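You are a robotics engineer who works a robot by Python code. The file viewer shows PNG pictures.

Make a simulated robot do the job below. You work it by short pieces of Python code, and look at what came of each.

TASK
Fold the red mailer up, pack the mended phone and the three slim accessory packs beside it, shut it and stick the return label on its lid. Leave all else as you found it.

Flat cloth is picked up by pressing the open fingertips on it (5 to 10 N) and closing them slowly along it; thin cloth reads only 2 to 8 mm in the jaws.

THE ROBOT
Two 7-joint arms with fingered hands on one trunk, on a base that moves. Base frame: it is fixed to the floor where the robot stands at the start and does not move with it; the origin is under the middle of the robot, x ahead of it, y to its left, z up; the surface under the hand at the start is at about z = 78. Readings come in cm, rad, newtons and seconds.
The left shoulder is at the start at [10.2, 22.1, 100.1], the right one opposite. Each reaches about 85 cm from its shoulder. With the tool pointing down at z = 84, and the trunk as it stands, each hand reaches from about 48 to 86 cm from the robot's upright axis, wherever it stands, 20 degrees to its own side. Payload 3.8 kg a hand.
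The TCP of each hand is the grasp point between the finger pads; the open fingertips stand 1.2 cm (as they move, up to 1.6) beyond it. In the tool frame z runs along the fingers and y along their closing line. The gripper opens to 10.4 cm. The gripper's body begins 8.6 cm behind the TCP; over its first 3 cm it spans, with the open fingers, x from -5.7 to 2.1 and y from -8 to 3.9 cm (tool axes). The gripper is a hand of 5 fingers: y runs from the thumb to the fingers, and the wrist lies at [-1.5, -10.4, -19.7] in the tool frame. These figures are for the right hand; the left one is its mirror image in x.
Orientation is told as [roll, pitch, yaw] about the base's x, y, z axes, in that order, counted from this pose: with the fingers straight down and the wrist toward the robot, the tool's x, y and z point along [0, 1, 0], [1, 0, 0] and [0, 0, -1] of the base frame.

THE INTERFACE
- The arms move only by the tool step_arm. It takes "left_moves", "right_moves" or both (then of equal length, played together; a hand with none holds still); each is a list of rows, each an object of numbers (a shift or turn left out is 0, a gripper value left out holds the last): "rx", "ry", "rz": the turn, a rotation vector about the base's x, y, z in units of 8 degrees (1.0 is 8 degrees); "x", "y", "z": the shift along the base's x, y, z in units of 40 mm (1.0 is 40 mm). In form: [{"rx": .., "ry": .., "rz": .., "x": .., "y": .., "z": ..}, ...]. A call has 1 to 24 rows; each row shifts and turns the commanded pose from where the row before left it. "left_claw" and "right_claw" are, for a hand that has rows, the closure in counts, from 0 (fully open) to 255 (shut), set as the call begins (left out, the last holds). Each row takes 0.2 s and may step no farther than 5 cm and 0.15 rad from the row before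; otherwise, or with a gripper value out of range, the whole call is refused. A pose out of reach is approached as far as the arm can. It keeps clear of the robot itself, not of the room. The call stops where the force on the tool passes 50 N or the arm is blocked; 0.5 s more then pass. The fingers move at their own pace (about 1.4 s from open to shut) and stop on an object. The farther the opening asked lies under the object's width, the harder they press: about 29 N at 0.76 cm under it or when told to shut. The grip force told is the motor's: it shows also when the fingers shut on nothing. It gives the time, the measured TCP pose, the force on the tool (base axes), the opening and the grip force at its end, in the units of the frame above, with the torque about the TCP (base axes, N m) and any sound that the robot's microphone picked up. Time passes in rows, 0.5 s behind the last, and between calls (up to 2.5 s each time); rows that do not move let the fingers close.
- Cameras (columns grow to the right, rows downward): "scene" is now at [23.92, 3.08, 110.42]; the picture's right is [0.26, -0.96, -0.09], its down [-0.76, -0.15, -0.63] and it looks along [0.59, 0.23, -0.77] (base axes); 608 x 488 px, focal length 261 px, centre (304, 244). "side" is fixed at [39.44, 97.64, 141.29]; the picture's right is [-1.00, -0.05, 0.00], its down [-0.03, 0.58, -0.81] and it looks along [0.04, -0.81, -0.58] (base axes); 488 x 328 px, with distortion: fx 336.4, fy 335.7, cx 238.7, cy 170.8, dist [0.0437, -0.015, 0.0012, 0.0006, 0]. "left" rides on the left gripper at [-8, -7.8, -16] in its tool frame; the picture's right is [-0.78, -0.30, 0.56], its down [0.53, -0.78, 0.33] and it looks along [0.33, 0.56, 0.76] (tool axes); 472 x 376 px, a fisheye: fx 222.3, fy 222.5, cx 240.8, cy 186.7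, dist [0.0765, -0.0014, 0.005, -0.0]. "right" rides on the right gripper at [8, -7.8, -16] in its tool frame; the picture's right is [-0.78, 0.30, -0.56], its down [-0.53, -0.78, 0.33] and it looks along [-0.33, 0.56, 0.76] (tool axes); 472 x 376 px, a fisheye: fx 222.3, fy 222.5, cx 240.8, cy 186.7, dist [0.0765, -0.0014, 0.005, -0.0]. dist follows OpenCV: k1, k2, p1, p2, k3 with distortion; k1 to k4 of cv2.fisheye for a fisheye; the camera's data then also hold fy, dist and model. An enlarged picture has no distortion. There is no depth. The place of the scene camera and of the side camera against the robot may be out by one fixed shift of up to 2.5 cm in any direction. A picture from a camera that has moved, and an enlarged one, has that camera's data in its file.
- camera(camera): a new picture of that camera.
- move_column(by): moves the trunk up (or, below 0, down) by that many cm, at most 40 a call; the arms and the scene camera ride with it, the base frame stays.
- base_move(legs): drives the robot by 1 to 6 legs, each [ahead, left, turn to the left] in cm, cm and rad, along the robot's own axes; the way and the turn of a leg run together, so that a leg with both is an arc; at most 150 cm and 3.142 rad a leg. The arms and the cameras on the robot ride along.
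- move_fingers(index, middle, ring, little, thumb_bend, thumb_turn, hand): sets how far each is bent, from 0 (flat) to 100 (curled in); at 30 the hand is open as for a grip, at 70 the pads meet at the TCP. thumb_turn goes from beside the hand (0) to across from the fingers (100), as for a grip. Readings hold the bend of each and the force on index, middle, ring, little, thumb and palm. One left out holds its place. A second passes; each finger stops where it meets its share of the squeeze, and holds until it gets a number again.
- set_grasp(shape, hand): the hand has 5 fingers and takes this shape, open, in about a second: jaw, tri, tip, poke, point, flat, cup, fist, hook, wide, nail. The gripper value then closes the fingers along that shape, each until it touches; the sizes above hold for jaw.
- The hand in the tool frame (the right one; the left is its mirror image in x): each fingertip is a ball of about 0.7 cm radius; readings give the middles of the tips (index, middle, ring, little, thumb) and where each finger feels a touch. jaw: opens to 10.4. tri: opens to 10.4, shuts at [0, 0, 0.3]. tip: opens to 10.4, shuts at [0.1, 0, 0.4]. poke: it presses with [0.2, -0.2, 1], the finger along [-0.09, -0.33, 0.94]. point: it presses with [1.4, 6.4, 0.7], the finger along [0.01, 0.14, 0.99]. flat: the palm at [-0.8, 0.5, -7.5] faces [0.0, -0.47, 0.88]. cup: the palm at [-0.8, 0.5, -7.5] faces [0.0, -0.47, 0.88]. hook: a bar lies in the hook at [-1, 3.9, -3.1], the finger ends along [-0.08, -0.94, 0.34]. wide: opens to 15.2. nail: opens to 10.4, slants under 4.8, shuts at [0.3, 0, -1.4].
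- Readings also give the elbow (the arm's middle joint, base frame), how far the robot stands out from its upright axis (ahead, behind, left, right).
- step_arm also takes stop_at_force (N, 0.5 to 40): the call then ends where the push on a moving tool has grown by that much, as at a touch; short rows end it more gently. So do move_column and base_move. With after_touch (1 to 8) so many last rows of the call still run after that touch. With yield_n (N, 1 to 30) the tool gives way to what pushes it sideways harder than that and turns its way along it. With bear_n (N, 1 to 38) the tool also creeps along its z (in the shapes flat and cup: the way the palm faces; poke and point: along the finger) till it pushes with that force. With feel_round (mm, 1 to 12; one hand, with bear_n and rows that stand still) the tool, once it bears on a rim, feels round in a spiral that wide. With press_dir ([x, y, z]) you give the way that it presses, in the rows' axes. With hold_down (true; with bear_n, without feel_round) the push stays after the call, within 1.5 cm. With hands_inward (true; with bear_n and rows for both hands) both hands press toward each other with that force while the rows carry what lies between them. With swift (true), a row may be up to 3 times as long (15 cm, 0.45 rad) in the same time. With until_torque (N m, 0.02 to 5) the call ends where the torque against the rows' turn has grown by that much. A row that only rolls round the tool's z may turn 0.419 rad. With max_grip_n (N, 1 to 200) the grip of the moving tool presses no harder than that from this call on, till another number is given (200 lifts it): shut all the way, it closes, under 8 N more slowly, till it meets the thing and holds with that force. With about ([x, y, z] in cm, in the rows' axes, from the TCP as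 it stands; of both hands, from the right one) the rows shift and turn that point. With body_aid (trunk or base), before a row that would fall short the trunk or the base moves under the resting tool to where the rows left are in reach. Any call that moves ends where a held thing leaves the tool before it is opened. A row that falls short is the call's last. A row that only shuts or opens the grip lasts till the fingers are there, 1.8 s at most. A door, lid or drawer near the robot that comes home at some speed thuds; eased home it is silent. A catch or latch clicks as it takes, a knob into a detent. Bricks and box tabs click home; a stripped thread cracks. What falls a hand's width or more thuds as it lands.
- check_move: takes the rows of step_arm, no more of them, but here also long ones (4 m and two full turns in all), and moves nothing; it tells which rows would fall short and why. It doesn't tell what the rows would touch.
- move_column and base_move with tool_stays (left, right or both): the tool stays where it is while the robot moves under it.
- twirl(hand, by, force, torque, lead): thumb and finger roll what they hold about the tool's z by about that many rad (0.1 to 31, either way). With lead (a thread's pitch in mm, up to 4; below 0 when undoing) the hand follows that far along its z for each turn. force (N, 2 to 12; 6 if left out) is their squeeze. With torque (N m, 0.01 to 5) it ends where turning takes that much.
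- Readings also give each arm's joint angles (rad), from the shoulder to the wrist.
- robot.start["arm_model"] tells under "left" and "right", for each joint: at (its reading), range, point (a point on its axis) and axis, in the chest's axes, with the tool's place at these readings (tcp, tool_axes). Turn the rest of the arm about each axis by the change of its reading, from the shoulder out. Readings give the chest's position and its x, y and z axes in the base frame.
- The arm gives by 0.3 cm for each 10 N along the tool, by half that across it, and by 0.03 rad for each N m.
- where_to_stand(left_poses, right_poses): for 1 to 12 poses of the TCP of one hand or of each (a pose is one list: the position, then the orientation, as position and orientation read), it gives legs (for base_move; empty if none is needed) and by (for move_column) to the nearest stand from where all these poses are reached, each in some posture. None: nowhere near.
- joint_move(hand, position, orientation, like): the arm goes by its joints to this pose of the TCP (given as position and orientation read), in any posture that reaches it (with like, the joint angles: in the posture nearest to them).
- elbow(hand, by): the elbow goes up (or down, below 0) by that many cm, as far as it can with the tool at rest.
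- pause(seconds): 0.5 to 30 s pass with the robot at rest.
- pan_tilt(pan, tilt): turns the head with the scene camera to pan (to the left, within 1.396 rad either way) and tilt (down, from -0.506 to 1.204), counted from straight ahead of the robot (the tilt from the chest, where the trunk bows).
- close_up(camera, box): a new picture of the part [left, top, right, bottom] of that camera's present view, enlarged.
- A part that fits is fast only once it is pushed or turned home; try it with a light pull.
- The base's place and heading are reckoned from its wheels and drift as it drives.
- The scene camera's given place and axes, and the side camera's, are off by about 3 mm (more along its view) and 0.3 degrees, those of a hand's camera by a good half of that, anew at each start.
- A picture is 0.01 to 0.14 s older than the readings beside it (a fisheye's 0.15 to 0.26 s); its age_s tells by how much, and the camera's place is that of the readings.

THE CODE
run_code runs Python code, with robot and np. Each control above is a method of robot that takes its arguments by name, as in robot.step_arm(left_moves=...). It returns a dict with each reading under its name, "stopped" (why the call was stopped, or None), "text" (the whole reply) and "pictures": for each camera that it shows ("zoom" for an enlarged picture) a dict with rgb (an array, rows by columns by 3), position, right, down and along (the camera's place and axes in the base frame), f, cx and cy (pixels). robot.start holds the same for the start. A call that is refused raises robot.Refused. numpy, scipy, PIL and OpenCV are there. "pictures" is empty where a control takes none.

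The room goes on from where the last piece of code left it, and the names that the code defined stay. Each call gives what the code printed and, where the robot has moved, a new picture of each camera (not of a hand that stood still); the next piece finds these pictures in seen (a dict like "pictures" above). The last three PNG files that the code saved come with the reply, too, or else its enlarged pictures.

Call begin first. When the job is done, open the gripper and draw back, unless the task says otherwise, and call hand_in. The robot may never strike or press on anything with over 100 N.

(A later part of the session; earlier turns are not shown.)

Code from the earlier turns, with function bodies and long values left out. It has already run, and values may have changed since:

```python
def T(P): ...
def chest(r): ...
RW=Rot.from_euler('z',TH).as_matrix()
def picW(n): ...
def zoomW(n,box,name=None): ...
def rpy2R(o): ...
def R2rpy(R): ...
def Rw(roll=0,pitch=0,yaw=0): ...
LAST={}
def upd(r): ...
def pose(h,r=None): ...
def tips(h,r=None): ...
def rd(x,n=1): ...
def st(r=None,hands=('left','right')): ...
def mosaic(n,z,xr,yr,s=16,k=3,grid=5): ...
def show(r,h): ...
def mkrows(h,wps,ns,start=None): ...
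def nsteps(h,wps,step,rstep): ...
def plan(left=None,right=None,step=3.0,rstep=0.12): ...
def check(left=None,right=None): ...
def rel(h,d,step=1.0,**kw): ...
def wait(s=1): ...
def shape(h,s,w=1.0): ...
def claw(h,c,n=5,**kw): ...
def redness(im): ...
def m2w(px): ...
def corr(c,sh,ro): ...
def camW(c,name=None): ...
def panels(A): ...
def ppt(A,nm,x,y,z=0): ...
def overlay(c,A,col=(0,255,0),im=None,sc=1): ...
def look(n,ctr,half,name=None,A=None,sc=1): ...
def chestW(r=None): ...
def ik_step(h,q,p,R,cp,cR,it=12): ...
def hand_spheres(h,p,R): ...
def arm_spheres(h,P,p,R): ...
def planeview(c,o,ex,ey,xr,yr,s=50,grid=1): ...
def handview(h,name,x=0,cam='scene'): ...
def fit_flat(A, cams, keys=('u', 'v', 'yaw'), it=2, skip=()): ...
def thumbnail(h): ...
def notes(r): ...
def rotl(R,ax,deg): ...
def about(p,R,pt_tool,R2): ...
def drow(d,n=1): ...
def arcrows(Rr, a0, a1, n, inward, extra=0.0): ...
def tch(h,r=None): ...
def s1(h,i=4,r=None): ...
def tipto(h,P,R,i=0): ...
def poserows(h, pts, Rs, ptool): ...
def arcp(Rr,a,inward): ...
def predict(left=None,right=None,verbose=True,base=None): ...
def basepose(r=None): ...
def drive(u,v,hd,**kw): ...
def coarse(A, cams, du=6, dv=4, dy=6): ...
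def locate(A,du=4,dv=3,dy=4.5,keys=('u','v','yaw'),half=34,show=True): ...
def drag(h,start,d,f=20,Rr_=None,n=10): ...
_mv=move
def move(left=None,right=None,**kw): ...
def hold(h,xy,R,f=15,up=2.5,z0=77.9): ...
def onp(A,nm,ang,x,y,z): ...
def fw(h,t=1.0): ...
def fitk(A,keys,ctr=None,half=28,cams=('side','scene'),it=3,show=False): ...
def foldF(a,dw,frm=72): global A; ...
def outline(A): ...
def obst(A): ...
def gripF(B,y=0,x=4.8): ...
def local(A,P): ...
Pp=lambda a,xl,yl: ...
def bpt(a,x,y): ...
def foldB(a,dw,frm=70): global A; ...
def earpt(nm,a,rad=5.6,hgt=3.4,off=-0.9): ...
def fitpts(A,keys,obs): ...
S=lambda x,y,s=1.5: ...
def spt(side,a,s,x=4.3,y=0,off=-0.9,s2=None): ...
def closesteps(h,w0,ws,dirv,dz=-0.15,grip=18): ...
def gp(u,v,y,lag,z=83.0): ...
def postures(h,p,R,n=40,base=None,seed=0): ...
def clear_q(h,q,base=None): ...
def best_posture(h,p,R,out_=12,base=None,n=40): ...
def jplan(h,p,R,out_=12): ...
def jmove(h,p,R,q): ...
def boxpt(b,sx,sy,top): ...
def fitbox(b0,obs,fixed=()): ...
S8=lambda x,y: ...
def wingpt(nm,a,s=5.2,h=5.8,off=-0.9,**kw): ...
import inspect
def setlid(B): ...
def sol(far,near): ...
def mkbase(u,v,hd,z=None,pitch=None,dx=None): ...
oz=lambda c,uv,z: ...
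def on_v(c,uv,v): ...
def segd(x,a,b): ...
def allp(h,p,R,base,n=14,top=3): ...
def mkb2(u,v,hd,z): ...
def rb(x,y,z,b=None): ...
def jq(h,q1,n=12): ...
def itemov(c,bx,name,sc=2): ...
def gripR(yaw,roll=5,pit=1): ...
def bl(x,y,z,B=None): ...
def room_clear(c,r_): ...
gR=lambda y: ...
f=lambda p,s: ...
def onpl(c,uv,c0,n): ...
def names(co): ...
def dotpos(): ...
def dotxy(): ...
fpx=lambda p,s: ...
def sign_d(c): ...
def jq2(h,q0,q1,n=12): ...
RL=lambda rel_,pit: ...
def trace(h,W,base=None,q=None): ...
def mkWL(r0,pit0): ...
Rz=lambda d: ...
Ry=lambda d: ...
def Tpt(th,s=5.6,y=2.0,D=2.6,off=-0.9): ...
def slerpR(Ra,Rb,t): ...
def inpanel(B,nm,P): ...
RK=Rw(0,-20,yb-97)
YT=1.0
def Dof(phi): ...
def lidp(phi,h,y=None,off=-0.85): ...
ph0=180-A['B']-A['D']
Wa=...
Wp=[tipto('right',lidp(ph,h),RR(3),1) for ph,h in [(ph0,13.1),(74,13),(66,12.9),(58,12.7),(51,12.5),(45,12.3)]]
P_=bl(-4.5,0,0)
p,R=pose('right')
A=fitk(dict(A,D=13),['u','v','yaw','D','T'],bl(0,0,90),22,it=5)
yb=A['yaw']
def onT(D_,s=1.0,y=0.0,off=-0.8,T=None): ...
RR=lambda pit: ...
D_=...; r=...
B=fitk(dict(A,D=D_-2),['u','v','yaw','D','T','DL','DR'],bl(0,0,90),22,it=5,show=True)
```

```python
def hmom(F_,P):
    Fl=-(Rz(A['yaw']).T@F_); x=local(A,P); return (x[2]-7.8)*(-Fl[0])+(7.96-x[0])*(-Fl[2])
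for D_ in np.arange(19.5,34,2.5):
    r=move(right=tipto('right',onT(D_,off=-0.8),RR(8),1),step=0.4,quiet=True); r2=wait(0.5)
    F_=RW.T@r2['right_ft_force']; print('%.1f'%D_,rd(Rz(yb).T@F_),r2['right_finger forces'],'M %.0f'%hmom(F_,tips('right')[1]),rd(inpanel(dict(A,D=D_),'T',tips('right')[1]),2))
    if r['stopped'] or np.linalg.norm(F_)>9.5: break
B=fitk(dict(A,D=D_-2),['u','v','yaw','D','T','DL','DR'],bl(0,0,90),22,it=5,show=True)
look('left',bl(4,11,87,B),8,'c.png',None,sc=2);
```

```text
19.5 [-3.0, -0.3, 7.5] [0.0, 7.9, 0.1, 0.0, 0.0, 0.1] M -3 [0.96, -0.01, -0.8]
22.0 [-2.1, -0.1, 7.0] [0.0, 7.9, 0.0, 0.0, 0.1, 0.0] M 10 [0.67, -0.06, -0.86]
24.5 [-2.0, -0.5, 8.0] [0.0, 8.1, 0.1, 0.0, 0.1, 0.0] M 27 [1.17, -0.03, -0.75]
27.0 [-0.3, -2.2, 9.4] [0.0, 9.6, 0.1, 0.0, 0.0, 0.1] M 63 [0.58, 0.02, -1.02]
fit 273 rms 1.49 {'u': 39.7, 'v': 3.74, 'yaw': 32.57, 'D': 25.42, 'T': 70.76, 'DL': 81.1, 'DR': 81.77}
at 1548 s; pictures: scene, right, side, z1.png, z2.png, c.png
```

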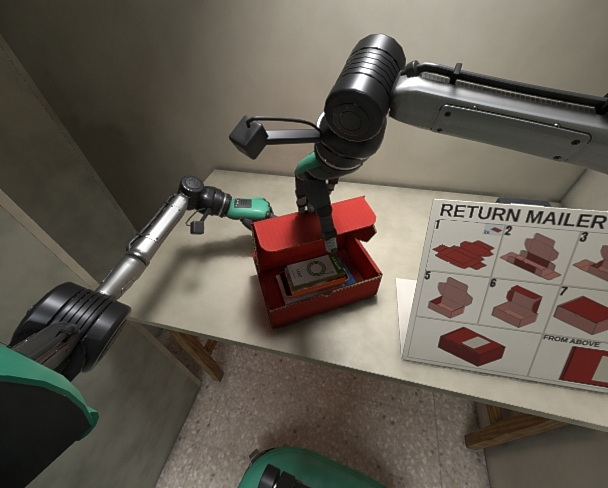

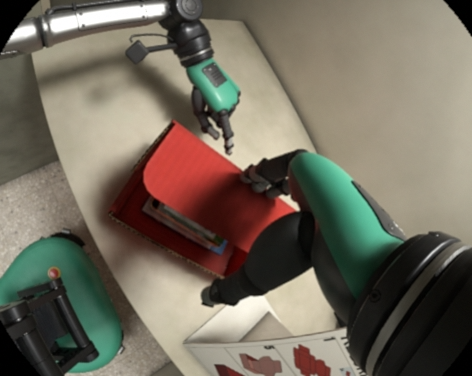

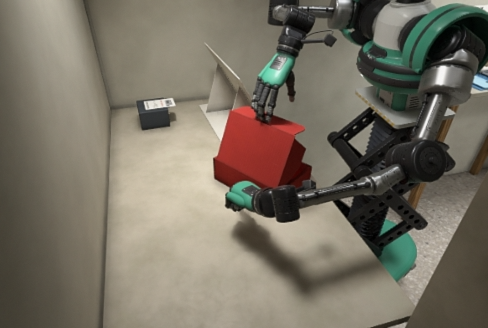

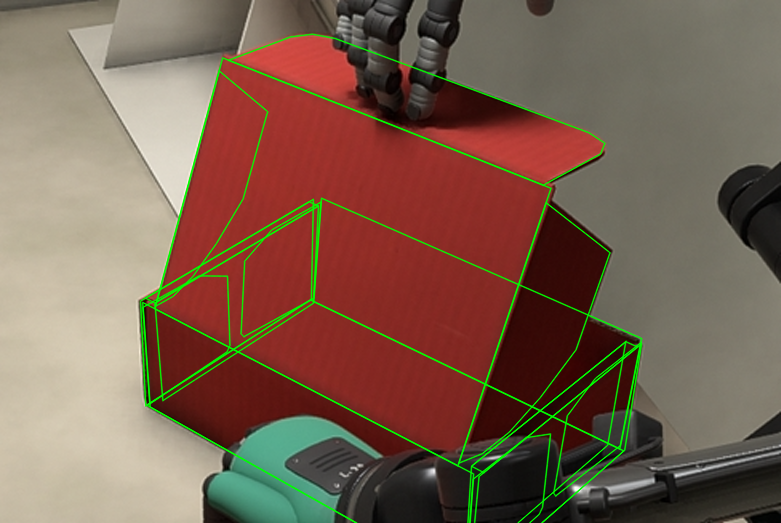

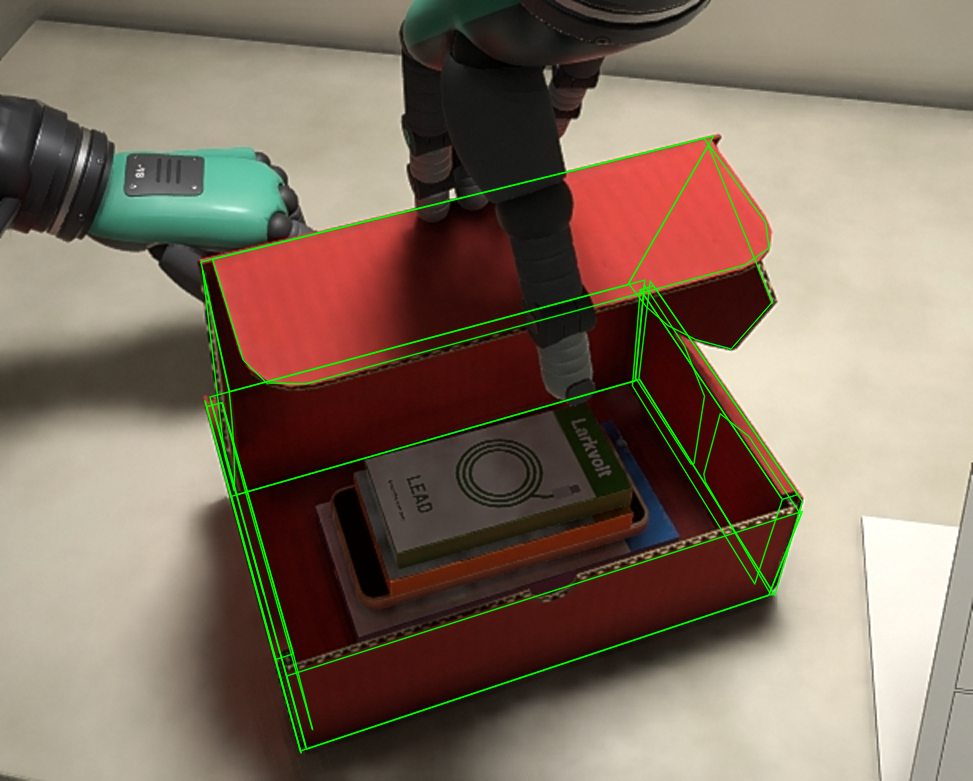

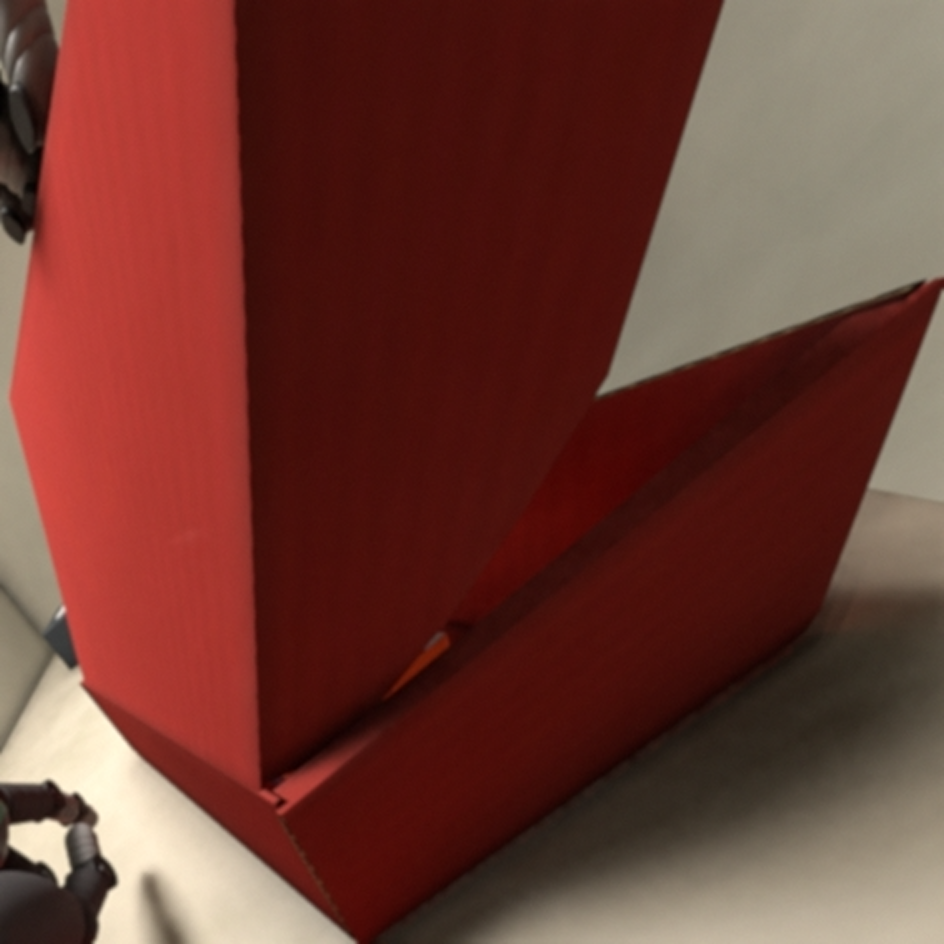

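```python
A=dict(B); yb=A['yaw']
RLe=RL(80,-28)
def wl(a,s=5.4,h=8.3,**kw): return wingpt('DL',a,s=s,h=h,**kw)
dl=lambda x,y,z=0: bl(x,y,z)-bl(0,0,0)
t0=tips('left')[0]; print(rd(local(A,t0)))
WLa=[tipto('left',bl(12.5,8,88),RK),tipto('left',bl(10,16,92),RL(88,-25)),tipto('left',wl(70)+dl(0,1.5),RLe),tipto('left',wl(75),RLe)]
trace('left',WLa); predict(left=WLa)
r=move(left=WLa,step=1.2,rstep=0.08)
for a in (84,90,96):
    r=move(left=tipto('left',wl(a),RLe),step=0.4,quiet=True); r2=wait(0.5)
    F_=RW.T@r2['right_ft_force']; print(a,'left',r2['left_finger forces'][0],'right',rd(Rz(yb).T@F_),r2['right_finger forces'][1],'M %.0f'%hmom(F_,tips('right')[1]))
    if r2['left_finger forces'][0]>7: break
B=fitk(dict(A,DL=a),['u','v','yaw','D','T','DL','DR'],bl(0,0,90),22,it=5,show=True)
```

```text
[13.3, 0.4, 5.3]
[45.0, 23.2, 85.8] e0.00 elb [8.0, 34.0, 99.0] wr [40.0, 39.0, 101.0] [0.4, 0.8, -0.0, 1.3, 1.7, -1.4, -1.3] {}
[37.3, 28.0, 89.3] e0.00 elb [-4.0, 37.0, 99.0] wr [28.0, 44.0, 103.0] [-0.1, 0.8, 0.5, 1.7, 1.8, -1.3, -1.2] {'part': 4.8}
[28.9, 21.5, 88.7] e0.00 elb [-15.0, 32.0, 96.0] wr [18.0, 36.0, 101.0] [-0.5, 0.5, 0.7, 2.2, 1.7, -1.1, -1.0] {}
[29.8, 19.8, 88.6] e0.00 elb [-14.0, 32.0, 96.0] wr [18.0, 34.0, 101.0] [-0.5, 0.5, 0.6, 2.2, 1.7, -1.0, -1.0] {}
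 pred left err 0.000 q [-0.52, 0.56, 0.62, 2.18, 1.68, -1.03, -1.0] elb [-14.1, 32.3, 96.6] {'part': 4.8, 'table': 9.8}
 pred arm-arm 19.6
t=1557.3 stopped=None
  left p [30.0, 19.79, 88.5] rpy [0.1, -27.8, -47.5] F [-0.3, 0.9, -0.2] w 0.0 ff [0.0, 0.1, 0.1, 0.0, 0.1, 0.1] elb [-13.8, 31.6, 95.7]
84 left 0.3 right [-2.7, -1.0, 6.7] 8.0 M 13
90 left 0.4 right [-2.9, -1.4, 6.9] 7.3 M 10
96 left 0.7 right [-2.9, -2.1, 8.6] 9.0 M 23
fit 305 rms 1.69 {'u': 39.72, 'v': 3.74, 'yaw': 32.56, 'D': 27.22, 'T': 71.01, 'DL': 91.91, 'DR': 83.42}
at 1562 s; pictures: scene, left, side, z1.png, z2.png
```

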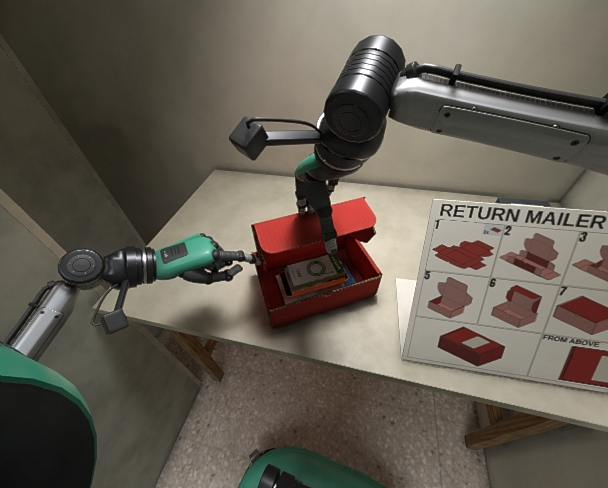

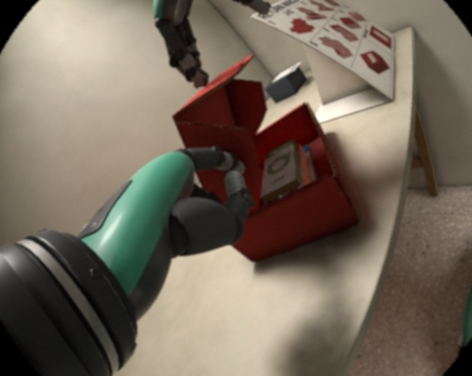

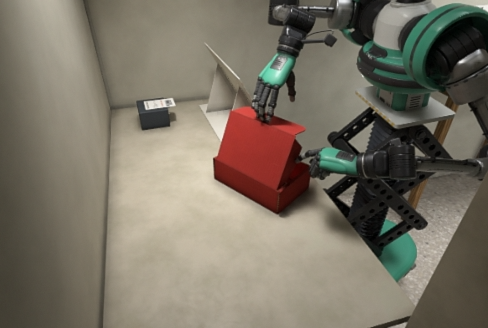

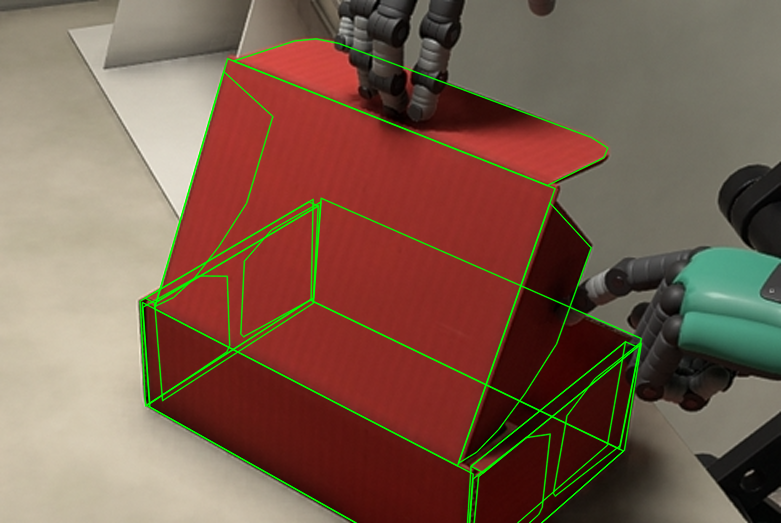

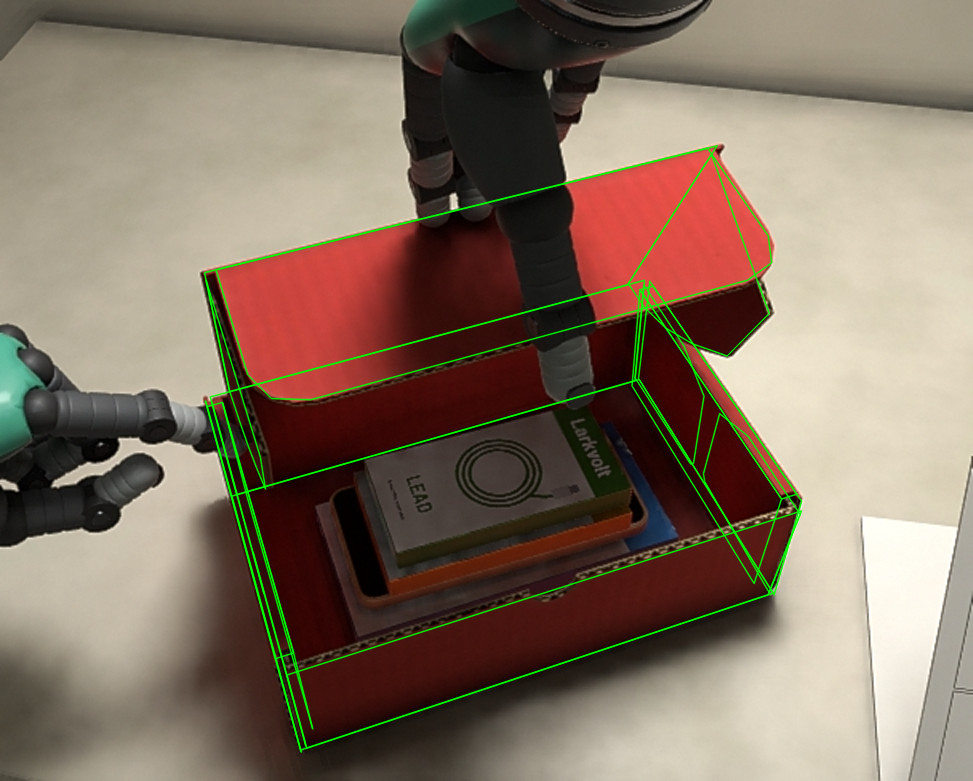

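```python
A=dict(B); A['DL']=84; A['T']=70
r=move(left=tipto('left',wl(70)+dl(0,1.0),RLe),step=0.6,quiet=True)
for D_ in np.arange(29.5,46,2.5):
    r=move(right=tipto('right',onT(D_,s=1.0,off=-0.85),RR(8),1),step=0.4,quiet=True); r2=wait(1.0)
    F_=RW.T@r2['right_ft_force']; print('%.1f'%D_,rd(Rz(yb).T@F_),r2['right_finger forces'],'M %.0f'%hmom(F_,tips('right')[1]),rd(inpanel(dict(A,D=D_),'T',tips('right')[1]),2))
    if r['stopped'] or np.linalg.norm(F_)>12 or hmom(F_,tips('right')[1])>90: break
B=fitk(dict(A,D=D_-1),['u','v','yaw','D','T','DL','DR'],bl(0,0,90),22,it=5,show=True)
```

```text
29.5 [-2.7, -1.5, 6.7] [0.1, 7.0, 0.0, 0.0, 0.0, 0.0] M 18 [1.14, 0.04, -0.79]
32.0 [-3.4, -0.8, 7.8] [0.0, 8.8, 0.0, 0.1, 0.1, 0.0] M 22 [1.03, 0.16, -0.9]
34.5 [-4.1, 1.7, 7.5] [0.0, 7.9, 0.0, 0.0, 0.1, 0.0] M 15 [0.96, 0.02, -0.94]
37.0 [0.5, -0.8, 2.3] [0.1, 2.6, 0.1, 0.1, 0.0, 0.0] M 29 [0.78, -0.25, -0.67]
39.5 [-0.2, 0.2, 1.0] [0.0, 1.1, 0.0, 0.0, 0.0, 0.0] M 8 [1.07, -0.14, -0.58]
42.0 [-0.9, 0.5, 1.5] [0.0, 2.3, 0.0, 0.0, 0.0, 0.1] M 7 [1.21, 0.14, -0.77]
44.5 [-0.3, 0.5, 1.0] [0.1, 2.3, 0.0, 0.0, 0.0, 0.1] M 8 [1.18, -0.08, -0.81]
fit 314 rms 1.74 {'u': 40.46, 'v': 3.96, 'yaw': 33.34, 'D': 42.6, 'T': 68.74, 'DL': 85.14, 'DR': -56.73}
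at 1580 s; pictures: scene, right, left, side, z1.png, z2.png
```

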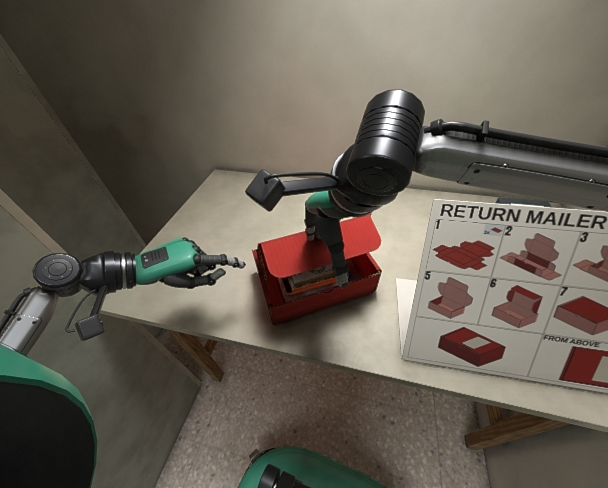

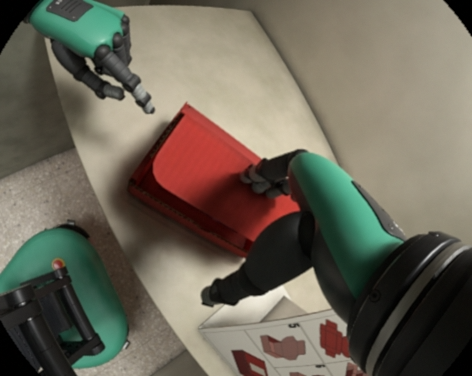

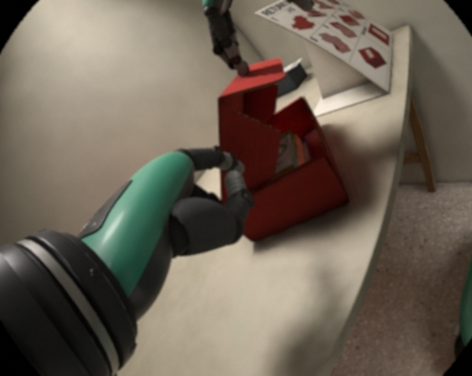

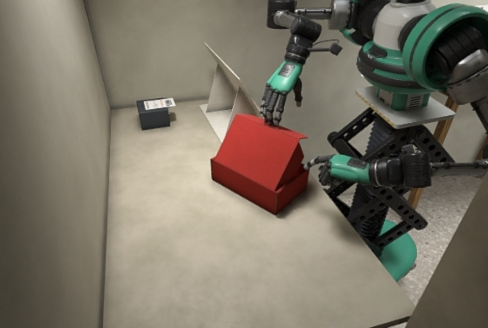

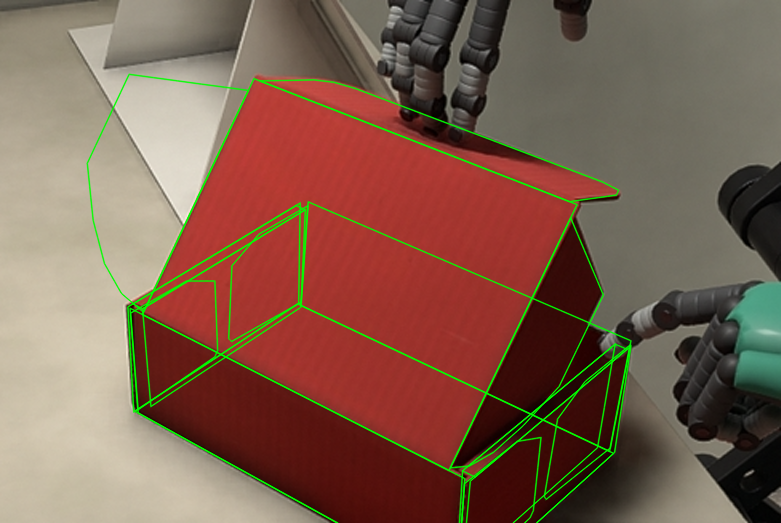

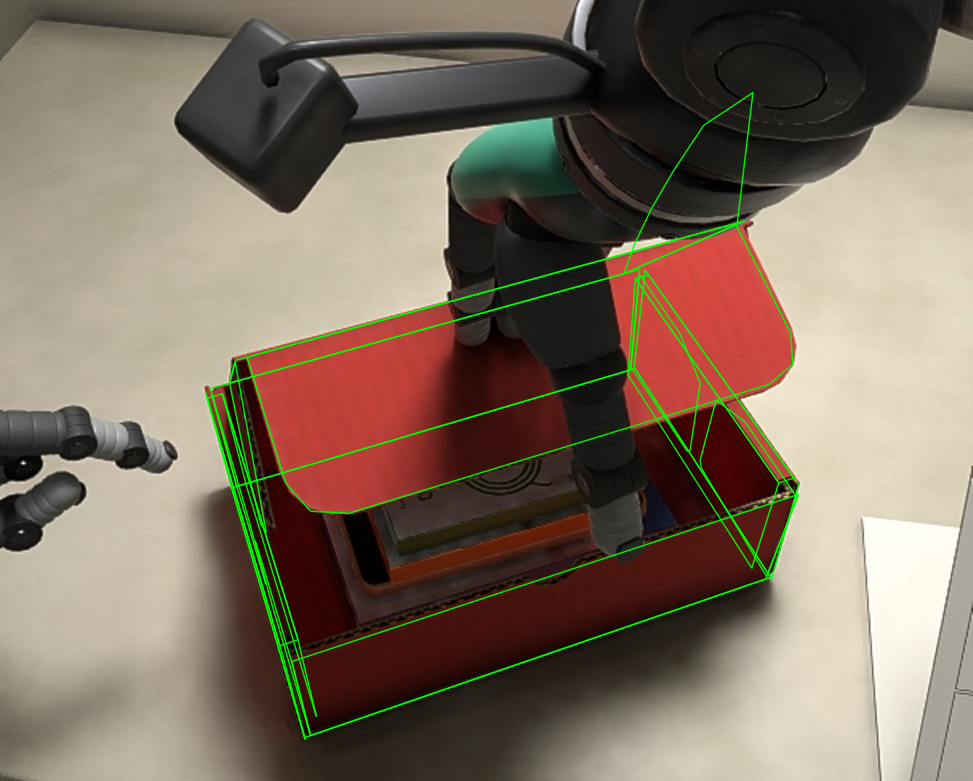

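```python
A=dict(B); A.update(DR=86,DL=86); yb=A['yaw']; RR=lambda pit: Rw(0,pit,yb)
sT=inpanel(A,'T',tips('right')[1]); print(rd(sT,2))
for D_ in (45.5,48.5,51.5):
    r=move(right=tipto('right',onT(D_,s=sT[0],y=sT[1],off=-0.8),RR(7),1),step=0.4,quiet=True); r2=wait(0.5)
    F_=RW.T@r2['right_ft_force']; print('%.1f'%D_,rd(Rz(yb).T@F_),r2['right_finger forces'])
    assert np.linalg.norm(F_)<8
B=fitk(dict(A,D=51),['u','v','yaw','D','T'],bl(0,0,90),22,it=4); A=dict(B)
D_=51.5; y_=sT[1]
corner=[ppt(dict(A,D=D_,T=th),'T',0.0,y_,-0.85) for th in (66,45,22,0)]+[ppt(dict(A,D=D_),'D',h,y_,-0.85) for h in (14,12.3)]
r=move(right=[tipto('right',P_,RR(6),1) for P_ in corner],step=0.4,stop_at_force=6); print(r['right_finger forces'])
RK=Rw(0,-20,yb-97)
WK=[tipto('left',bl(9,16,92),RL(88,-25)),tipto('left',bl(12,9,87),RK),tipto('left',bl(11,1.3,83.5),RK)]
predict(left=WK); r=move(left=WK,step=1.2,rstep=0.08)
B=fitk(dict(A,D=51.5),['u','v','yaw','D','T'],bl(0,0,90),22,it=4,show=True)
```

```text
[2.38, 0.19, -0.81]
45.5 [-1.0, -0.5, 1.4] [0.0, 2.0, 0.0, 0.1, 0.0, 0.0]
48.5 [-1.1, 1.1, 1.7] [0.0, 1.8, 0.1, 0.0, 0.0, 0.1]
51.5 [-0.5, 0.6, -0.1] [0.0, 0.8, 0.0, 0.0, 0.0, 0.0]
fit 292 rms 1.61 {'u': 40.37, 'v': 3.99, 'yaw': 33.5, 'D': 48.74, 'T': 73.83}
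t=1592.6 stopped=None
  right p [34.16, 1.44, 95.62] rpy [0.2, 6.1, 33.4] F [-1.8, -0.0, 3.2] w 9.7 ff [0.0, 3.4, 0.0, 0.1, 0.1, 0.0] elb [20.3, -36.2, 115.9]
[0.0, 3.4, 0.0, 0.1, 0.1, 0.0]
 pred left err 0.000 q [0.46, 0.72, -0.15, 1.3, 1.64, -1.18, -1.24] elb [8.5, 32.0, 97.1] {'part': 5.2, 'table': 8.3}
 pred arm-arm 18.9
t=1599.1 stopped=None
  left p [47.65, 17.16, 83.47] rpy [-0.6, -23.7, -63.2] F [-2.9, 7.5, 34.2] w 0.02 ff [16.0, 0.0, 0.0, 0.0, 20.1, 0.0] elb [8.8, 32.1, 96.9]
fit 94 rms 2.67 {'u': 40.95, 'v': 1.94, 'yaw': 21.86, 'D': 41.32, 'T': 162.82}
at 1599 s; pictures: scene, right, left, side, z1.png, z2.png
```

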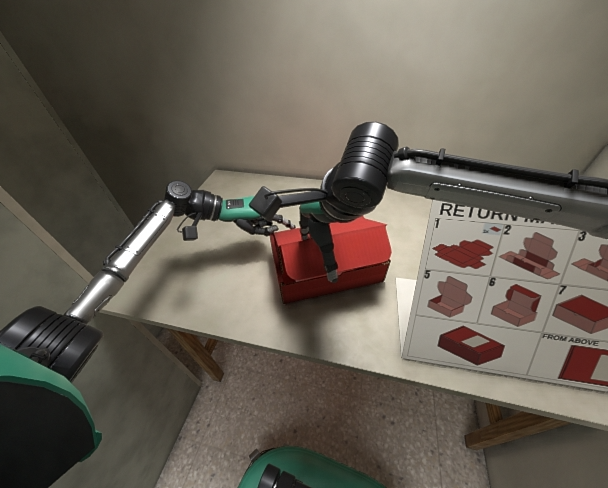

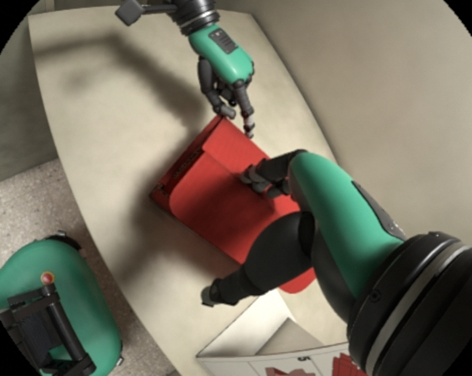

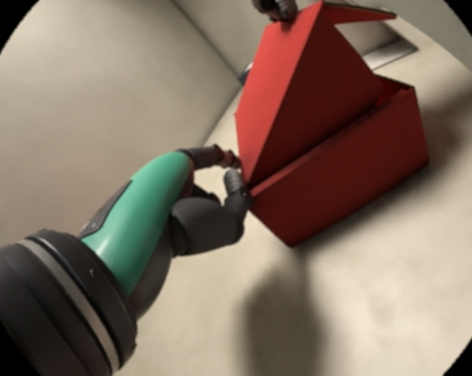

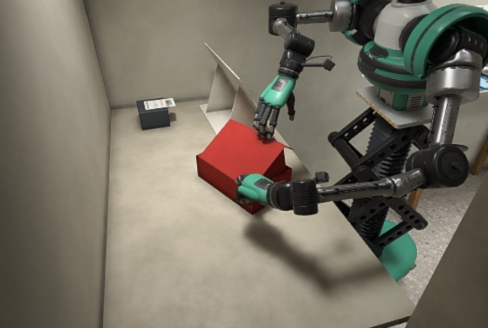

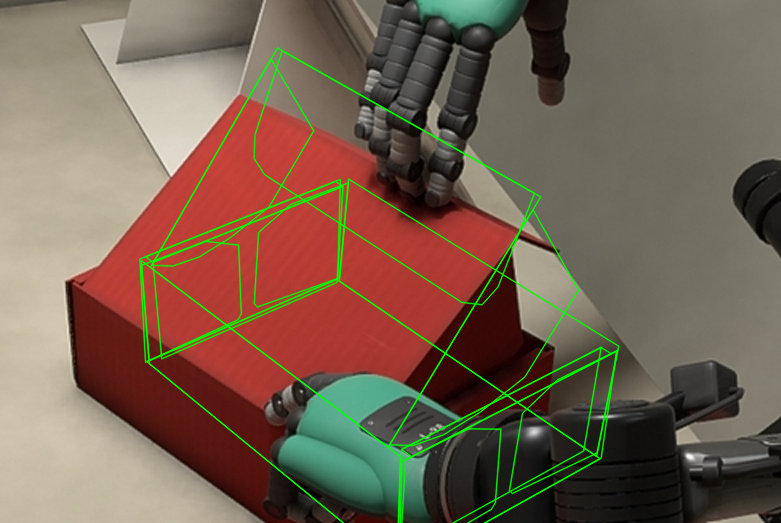

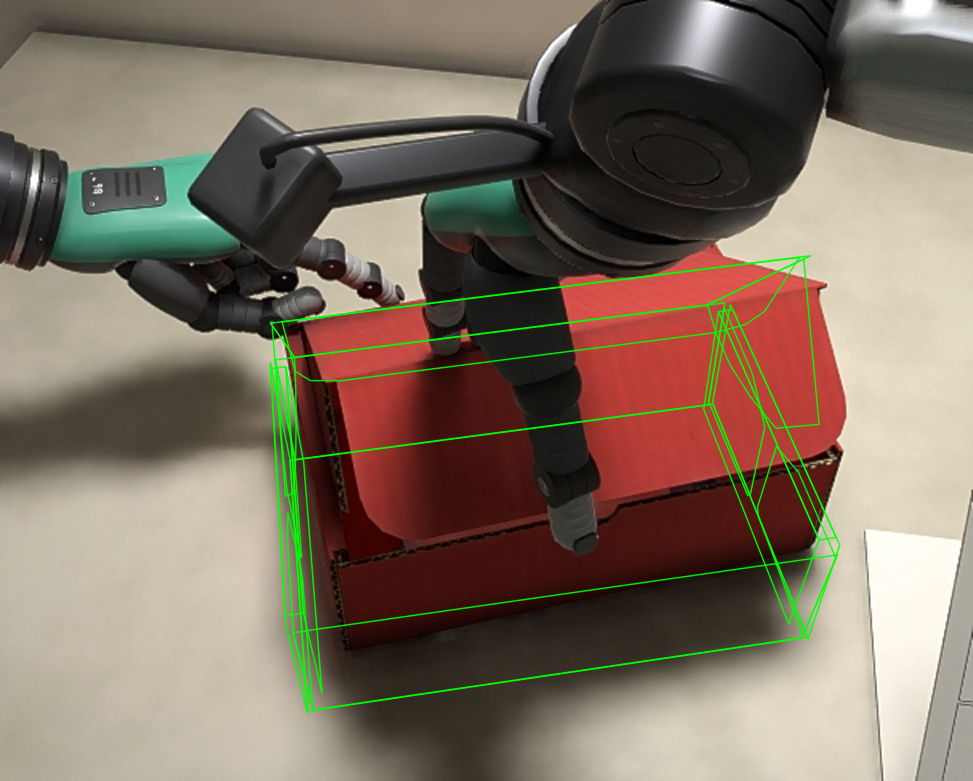

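```python
r=rel('left',[0,0,3.5],1.0)
st()
tch()
import inspect
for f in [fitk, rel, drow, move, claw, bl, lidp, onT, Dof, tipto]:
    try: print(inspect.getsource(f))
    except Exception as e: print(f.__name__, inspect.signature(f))
print(A)
```

```text
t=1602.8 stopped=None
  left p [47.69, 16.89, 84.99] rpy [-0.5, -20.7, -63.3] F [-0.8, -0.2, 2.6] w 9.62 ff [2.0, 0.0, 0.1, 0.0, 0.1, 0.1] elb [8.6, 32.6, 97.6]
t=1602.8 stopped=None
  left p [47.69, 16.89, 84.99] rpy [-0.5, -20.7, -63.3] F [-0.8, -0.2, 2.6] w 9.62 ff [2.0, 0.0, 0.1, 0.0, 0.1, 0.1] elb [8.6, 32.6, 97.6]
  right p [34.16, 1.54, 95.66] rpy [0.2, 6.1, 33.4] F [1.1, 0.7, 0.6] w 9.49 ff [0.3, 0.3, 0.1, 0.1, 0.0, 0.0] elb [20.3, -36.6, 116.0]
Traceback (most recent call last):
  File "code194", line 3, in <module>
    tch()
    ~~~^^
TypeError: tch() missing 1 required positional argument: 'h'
at 1603 s; pictures: scene, right, left, side
```

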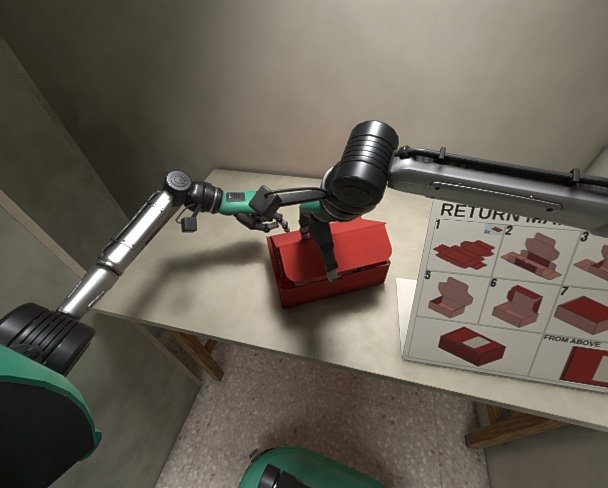

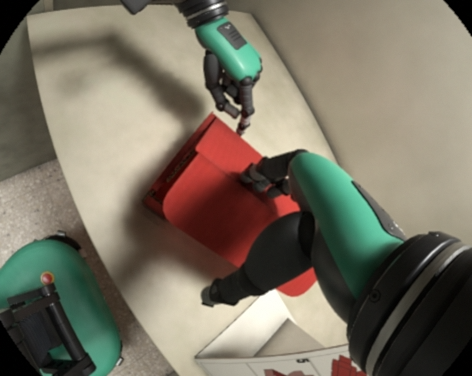

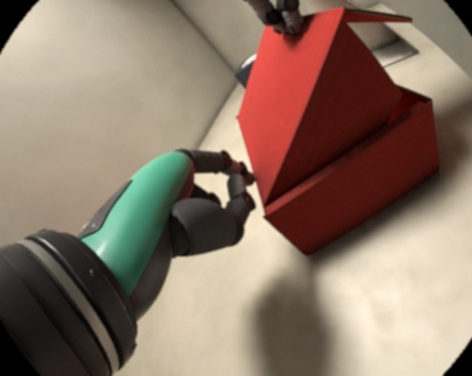

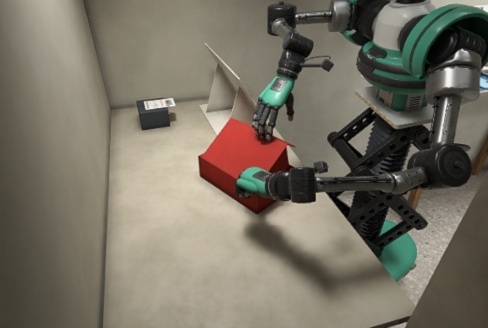

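```python
r=rel('left',[0,0,2.5],1.0)
import inspect
print(A)
print(tips('left'), tips('right'))
```

```text
t=1606.4 stopped=None
  left p [47.5, 16.89, 87.19] rpy [-0.3, -20.2, -63.5] F [0.8, -0.4, 0.1] w 0.01 ff [0.0, 0.0, 0.0, 0.1, 0.0, 0.1] elb [8.6, 33.5, 97.8]
{'u': 40.37, 'v': 3.99, 'yaw': 33.5, 'F': 85.78, 'B': 88.57, 'D': 48.74, 'BL': 90, 'FL': 90, 'L': 90, 'L1': 90, 'L2': 90, 'BR': 90, 'FR': 90, 'R': 90, 'R1': 90, 'R2': 90, 'DR': 86, 'DL': 86, 'T': 73.83}
[[48.8985743  10.99792272 89.35003294]
 [47.27559369 19.73688205 92.23922379]
 [48.32445943 20.82441422 92.71520115]
 [49.33891782 21.41646256 93.04147241]
 [46.74133407 14.33337896 90.80795826]] [[38.79340324  5.18541788 94.80922892]
 [39.75127044  3.69729225 94.63668174]
 [40.55303641  2.44014344 95.08862004]
 [41.45576786  1.11428043 97.00373444]
 [29.31282887 -1.70527902 96.20647832]]
at 1606 s; pictures: scene, left, side
```

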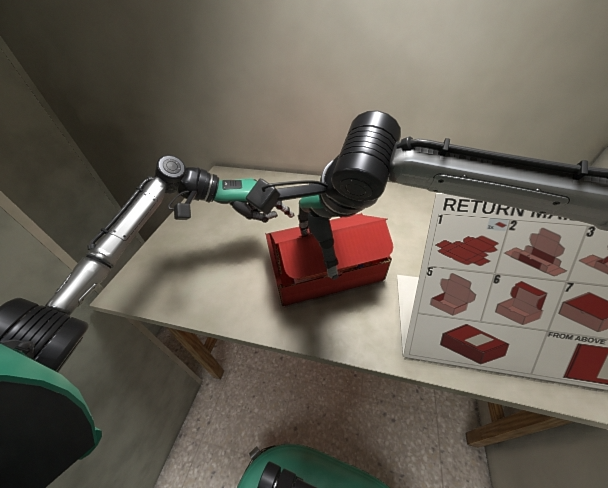

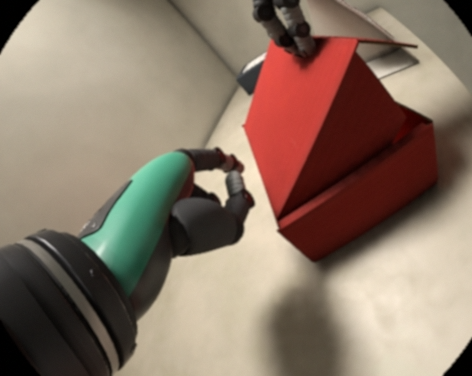

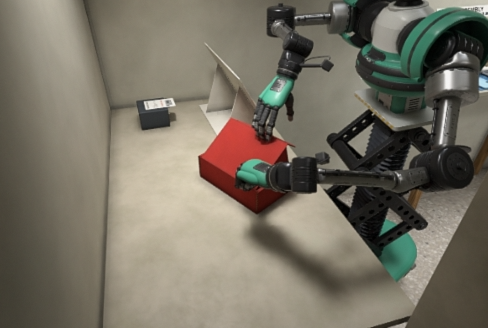

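```python
G=dict(A,u=44.0,v=3.5,yaw=28,D=55,T=67)
B=fitk(G,['u','v','yaw','D'],bl(0,0,88,G),22,it=6,show=True)
print(B)
```

```text
fit 318 rms 1.70 {'u': 44.08, 'v': 2.26, 'yaw': 29.24, 'D': 56.06}
{'u': 44.08, 'v': 2.26, 'yaw': 29.24, 'F': 85.78, 'B': 88.57, 'D': 56.06, 'BL': 90, 'FL': 90, 'L': 90, 'L1': 90, 'L2': 90, 'BR': 90, 'FR': 90, 'R': 90, 'R1': 90, 'R2': 90, 'DR': 86, 'DL': 86, 'T': 67}
at 1609 s; pictures: z1.png, z2.png
```

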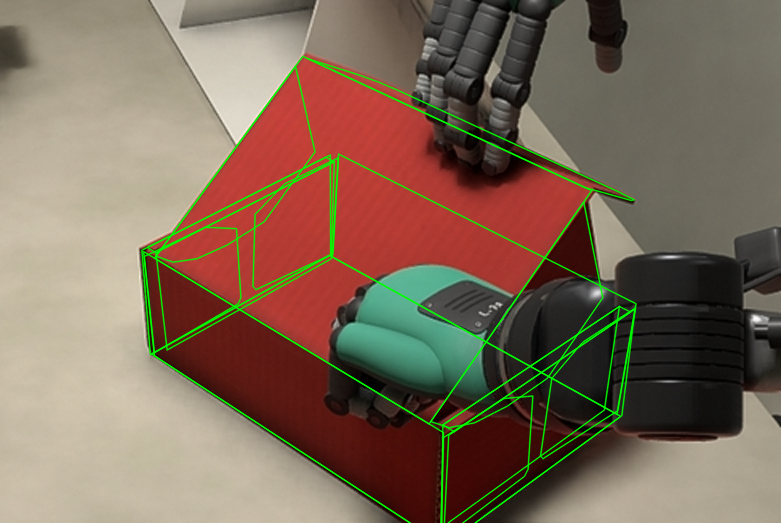

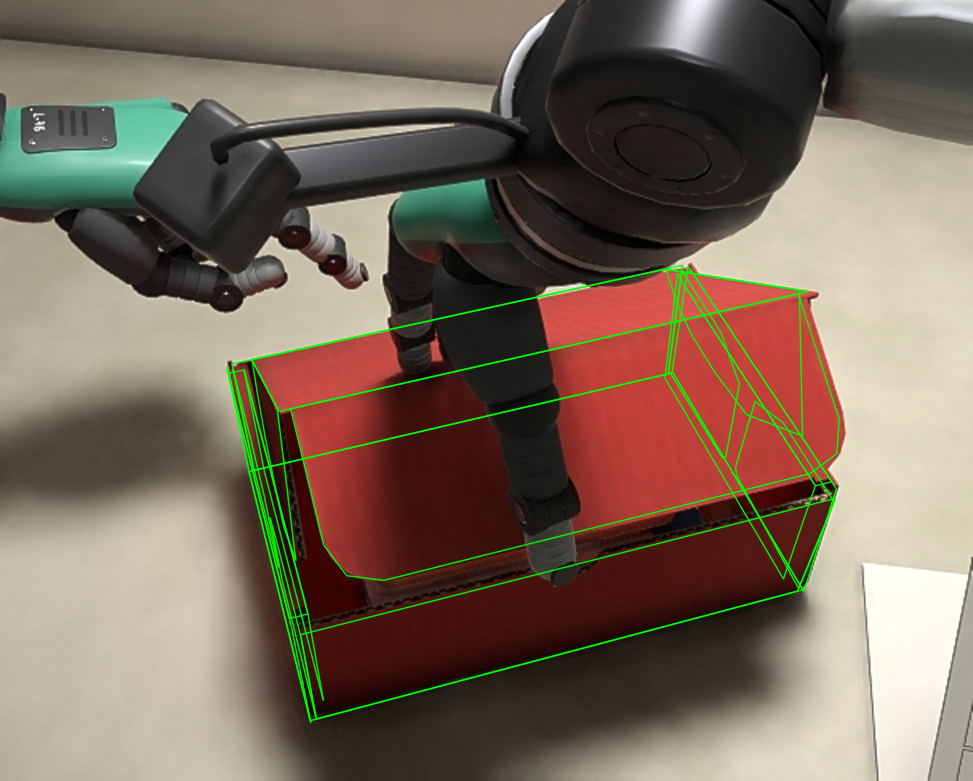

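```python
A.update(B)
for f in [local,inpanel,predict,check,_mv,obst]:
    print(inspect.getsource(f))
for h in ('left','right'):
    for t in tips(h): print(h,rd(local(t) if True else t,2))
```

```text
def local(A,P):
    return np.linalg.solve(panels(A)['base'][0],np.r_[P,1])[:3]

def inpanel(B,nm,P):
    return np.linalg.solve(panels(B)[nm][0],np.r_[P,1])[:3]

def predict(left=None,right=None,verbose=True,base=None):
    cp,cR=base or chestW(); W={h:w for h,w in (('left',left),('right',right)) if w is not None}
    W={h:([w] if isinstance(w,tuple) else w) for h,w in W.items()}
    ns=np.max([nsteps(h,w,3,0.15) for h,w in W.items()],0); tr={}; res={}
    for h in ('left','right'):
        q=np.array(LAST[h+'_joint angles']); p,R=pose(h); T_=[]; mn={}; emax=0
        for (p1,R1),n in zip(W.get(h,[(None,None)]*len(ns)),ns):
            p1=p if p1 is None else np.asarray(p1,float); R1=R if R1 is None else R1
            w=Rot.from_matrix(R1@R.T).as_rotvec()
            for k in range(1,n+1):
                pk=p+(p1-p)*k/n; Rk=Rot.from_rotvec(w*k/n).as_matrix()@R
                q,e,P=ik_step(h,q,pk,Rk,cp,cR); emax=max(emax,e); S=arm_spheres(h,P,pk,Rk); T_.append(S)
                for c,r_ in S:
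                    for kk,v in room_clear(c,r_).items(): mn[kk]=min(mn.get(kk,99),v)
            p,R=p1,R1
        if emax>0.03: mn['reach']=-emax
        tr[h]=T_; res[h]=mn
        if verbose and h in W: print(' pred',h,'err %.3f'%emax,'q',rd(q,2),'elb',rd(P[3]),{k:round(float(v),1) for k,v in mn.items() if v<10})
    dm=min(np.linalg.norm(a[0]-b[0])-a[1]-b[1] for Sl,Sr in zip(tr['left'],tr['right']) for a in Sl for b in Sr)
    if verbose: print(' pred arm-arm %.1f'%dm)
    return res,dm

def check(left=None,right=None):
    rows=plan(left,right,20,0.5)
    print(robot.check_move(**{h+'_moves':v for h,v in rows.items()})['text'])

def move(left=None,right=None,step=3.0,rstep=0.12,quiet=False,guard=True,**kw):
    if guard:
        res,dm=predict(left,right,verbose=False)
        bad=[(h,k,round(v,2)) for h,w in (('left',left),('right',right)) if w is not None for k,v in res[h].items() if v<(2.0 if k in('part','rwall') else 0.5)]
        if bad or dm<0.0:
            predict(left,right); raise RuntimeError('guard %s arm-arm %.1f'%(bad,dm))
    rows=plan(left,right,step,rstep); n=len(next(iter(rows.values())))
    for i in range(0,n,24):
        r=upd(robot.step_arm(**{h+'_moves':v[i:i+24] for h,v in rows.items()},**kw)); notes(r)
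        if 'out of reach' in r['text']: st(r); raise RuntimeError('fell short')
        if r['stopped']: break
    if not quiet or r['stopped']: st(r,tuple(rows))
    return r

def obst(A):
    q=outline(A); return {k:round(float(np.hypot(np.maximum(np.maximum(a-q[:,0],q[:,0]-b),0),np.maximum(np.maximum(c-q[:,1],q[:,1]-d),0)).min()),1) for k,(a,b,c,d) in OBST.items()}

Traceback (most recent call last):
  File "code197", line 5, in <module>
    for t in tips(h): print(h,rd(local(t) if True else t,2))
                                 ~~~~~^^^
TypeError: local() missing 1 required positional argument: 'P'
at 1609 s; pictures: none, as the robot has not moved
```

```python
for h in ('left','right'):
    for t in tips(h): print(h,rd(local(A,t),2), rd(inpanel(A,'D',t),2))
for dy in (97,105):
    RK=Rw(0,-20,A['yaw']-dy)
    W=[tipto('left',bl(12.0,3.5,89.3),RK),tipto('left',bl(11,3.5,83.5),RK),tipto('left',bl(8.8,3.5,83.5),RK)]
    predict(left=W)
    p,R=W[-1]
    print(dy,[rd(local(A,p+R@np.array(t)),1) for t in LAST['left_fingertips']])
    # hand bounding box corners
    print([rd(local(A,p+R@np.array([x,y,z])),1) for x in (-2.7,) for y in (-5.2,0,7) for z in (-12.9,-6,0)])
```

```text
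left [8.47, 5.27, 11.1] [1.5, 5.27, -2.99]
left [11.33, 13.69, 13.99] [0.84, 13.69, -6.99]
left [12.77, 14.13, 14.47] [-0.06, 14.13, -8.22]
left [13.95, 14.15, 14.79] [-0.83, 14.15, -9.17]
left [8.22, 9.24, 12.56] [2.55, 9.24, -4.03]
right [-3.18, 5.14, 16.56] [14.16, 5.14, -0.69]
right [-3.08, 3.37, 16.39] [13.97, 3.37, -0.61]
right [-2.99, 1.88, 16.84] [14.17, 1.88, -1.03]
right [-2.85, 0.28, 18.75] [15.16, 0.28, -2.67]
right [-14.82, 3.75, 17.96] [24.46, 3.75, 4.91]
 pred left err 0.000 q [0.58, 0.68, -0.2, 1.22, 1.63, -1.25, -1.28] elb [11.3, 30.7, 96.8] {'table': 8.4}
 pred arm-arm 17.2
97 [[8.8, 3.5, 5.3], [12.2, 11.7, 8.2], [13.7, 12.0, 8.7], [14.9, 11.9, 9.0], [8.8, 7.5, 6.7]]
[[9.3, 18.8, 13.5], [9.0, 16.4, 7.0], [8.8, 14.4, 1.3], [8.7, 13.9, 15.2], [8.5, 11.6, 8.8], [8.2, 9.5, 3.1], [7.9, 7.4, 17.6], [7.6, 5.0, 11.2], [7.4, 3.0, 5.5]]
 pred left err 0.002 q [0.74, 0.64, -0.27, 1.01, 1.66, -1.39, -1.44] elb [14.6, 29.2, 98.4] {'table': 8.4}
 pred arm-arm 16.0
105 [[8.8, 3.5, 5.3], [13.3, 11.1, 8.2], [14.8, 11.2, 8.7], [16.0, 11.0, 9.0], [9.4, 7.4, 6.7]]
[[11.5, 18.5, 13.5], [10.8, 16.3, 7.0], [10.3, 14.3, 1.3], [10.2, 13.8, 15.2], [9.6, 11.5, 8.8], [9.0, 9.6, 3.1], [8.5, 7.5, 17.6], [7.9, 5.2, 11.2], [7.3, 3.2, 5.5]]
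at 1609 s; pictures: none, as the robot has not moved
```

```python
RK=Rw(0,-20,A['yaw']-102)
move(left=tipto('left',bl(12.0,3.5,89.3),RK),step=1.5)
r=move(left=tipto('left',bl(11,3.5,83.5),RK),step=1.0,stop_at_force=3)
if not r['stopped']:
    r=move(left=tipto('left',bl(8.85,3.5,83.5),RK),step=0.4,stop_at_force=1.5)
print(tch('left'),[rd(local(A,t),2) for t in tips('left')])
B=fitk(dict(A),['u','v','yaw','D'],bl(0,0,88),22,it=4,show=True)
```

```text
t=1611.9 stopped=None
  left p [52.43, 17.29, 87.32] rpy [0.1, -20.2, -73.0] F [-0.4, 0.3, 1.3] w 0.01 ff [0.0, 0.1, 0.0, 0.0, 0.0, 0.1] elb [16.3, 29.4, 100.6]
t=1614.9 stopped=None
  left p [51.47, 16.78, 81.39] rpy [0.3, -19.7, -72.9] F [0.1, -0.0, 0.1] w 0.01 ff [0.1, 0.1, 0.0, 0.1, 0.1, 0.1] elb [15.3, 28.7, 99.0]
t=1616.7 stopped=None
  left p [49.71, 15.57, 81.31] rpy [-0.3, -20.1, -72.6] F [-0.9, 0.3, 0.4] w 0.01 ff [0.1, 0.0, 0.0, 0.0, 0.0, 0.1] elb [13.4, 29.3, 97.6]
[(0, [-2.27, 4.91, 0.99])] [[8.86, 3.37, 5.21], [13.0, 11.23, 8.11], [14.5, 11.43, 8.59], [15.66, 11.26, 8.92], [9.23, 7.32, 6.67]]
fit 257 rms 2.15 {'u': 44.15, 'v': 2.29, 'yaw': 28.31, 'D': 55.77}
at 1617 s; pictures: scene, left, side, z1.png, z2.png
```

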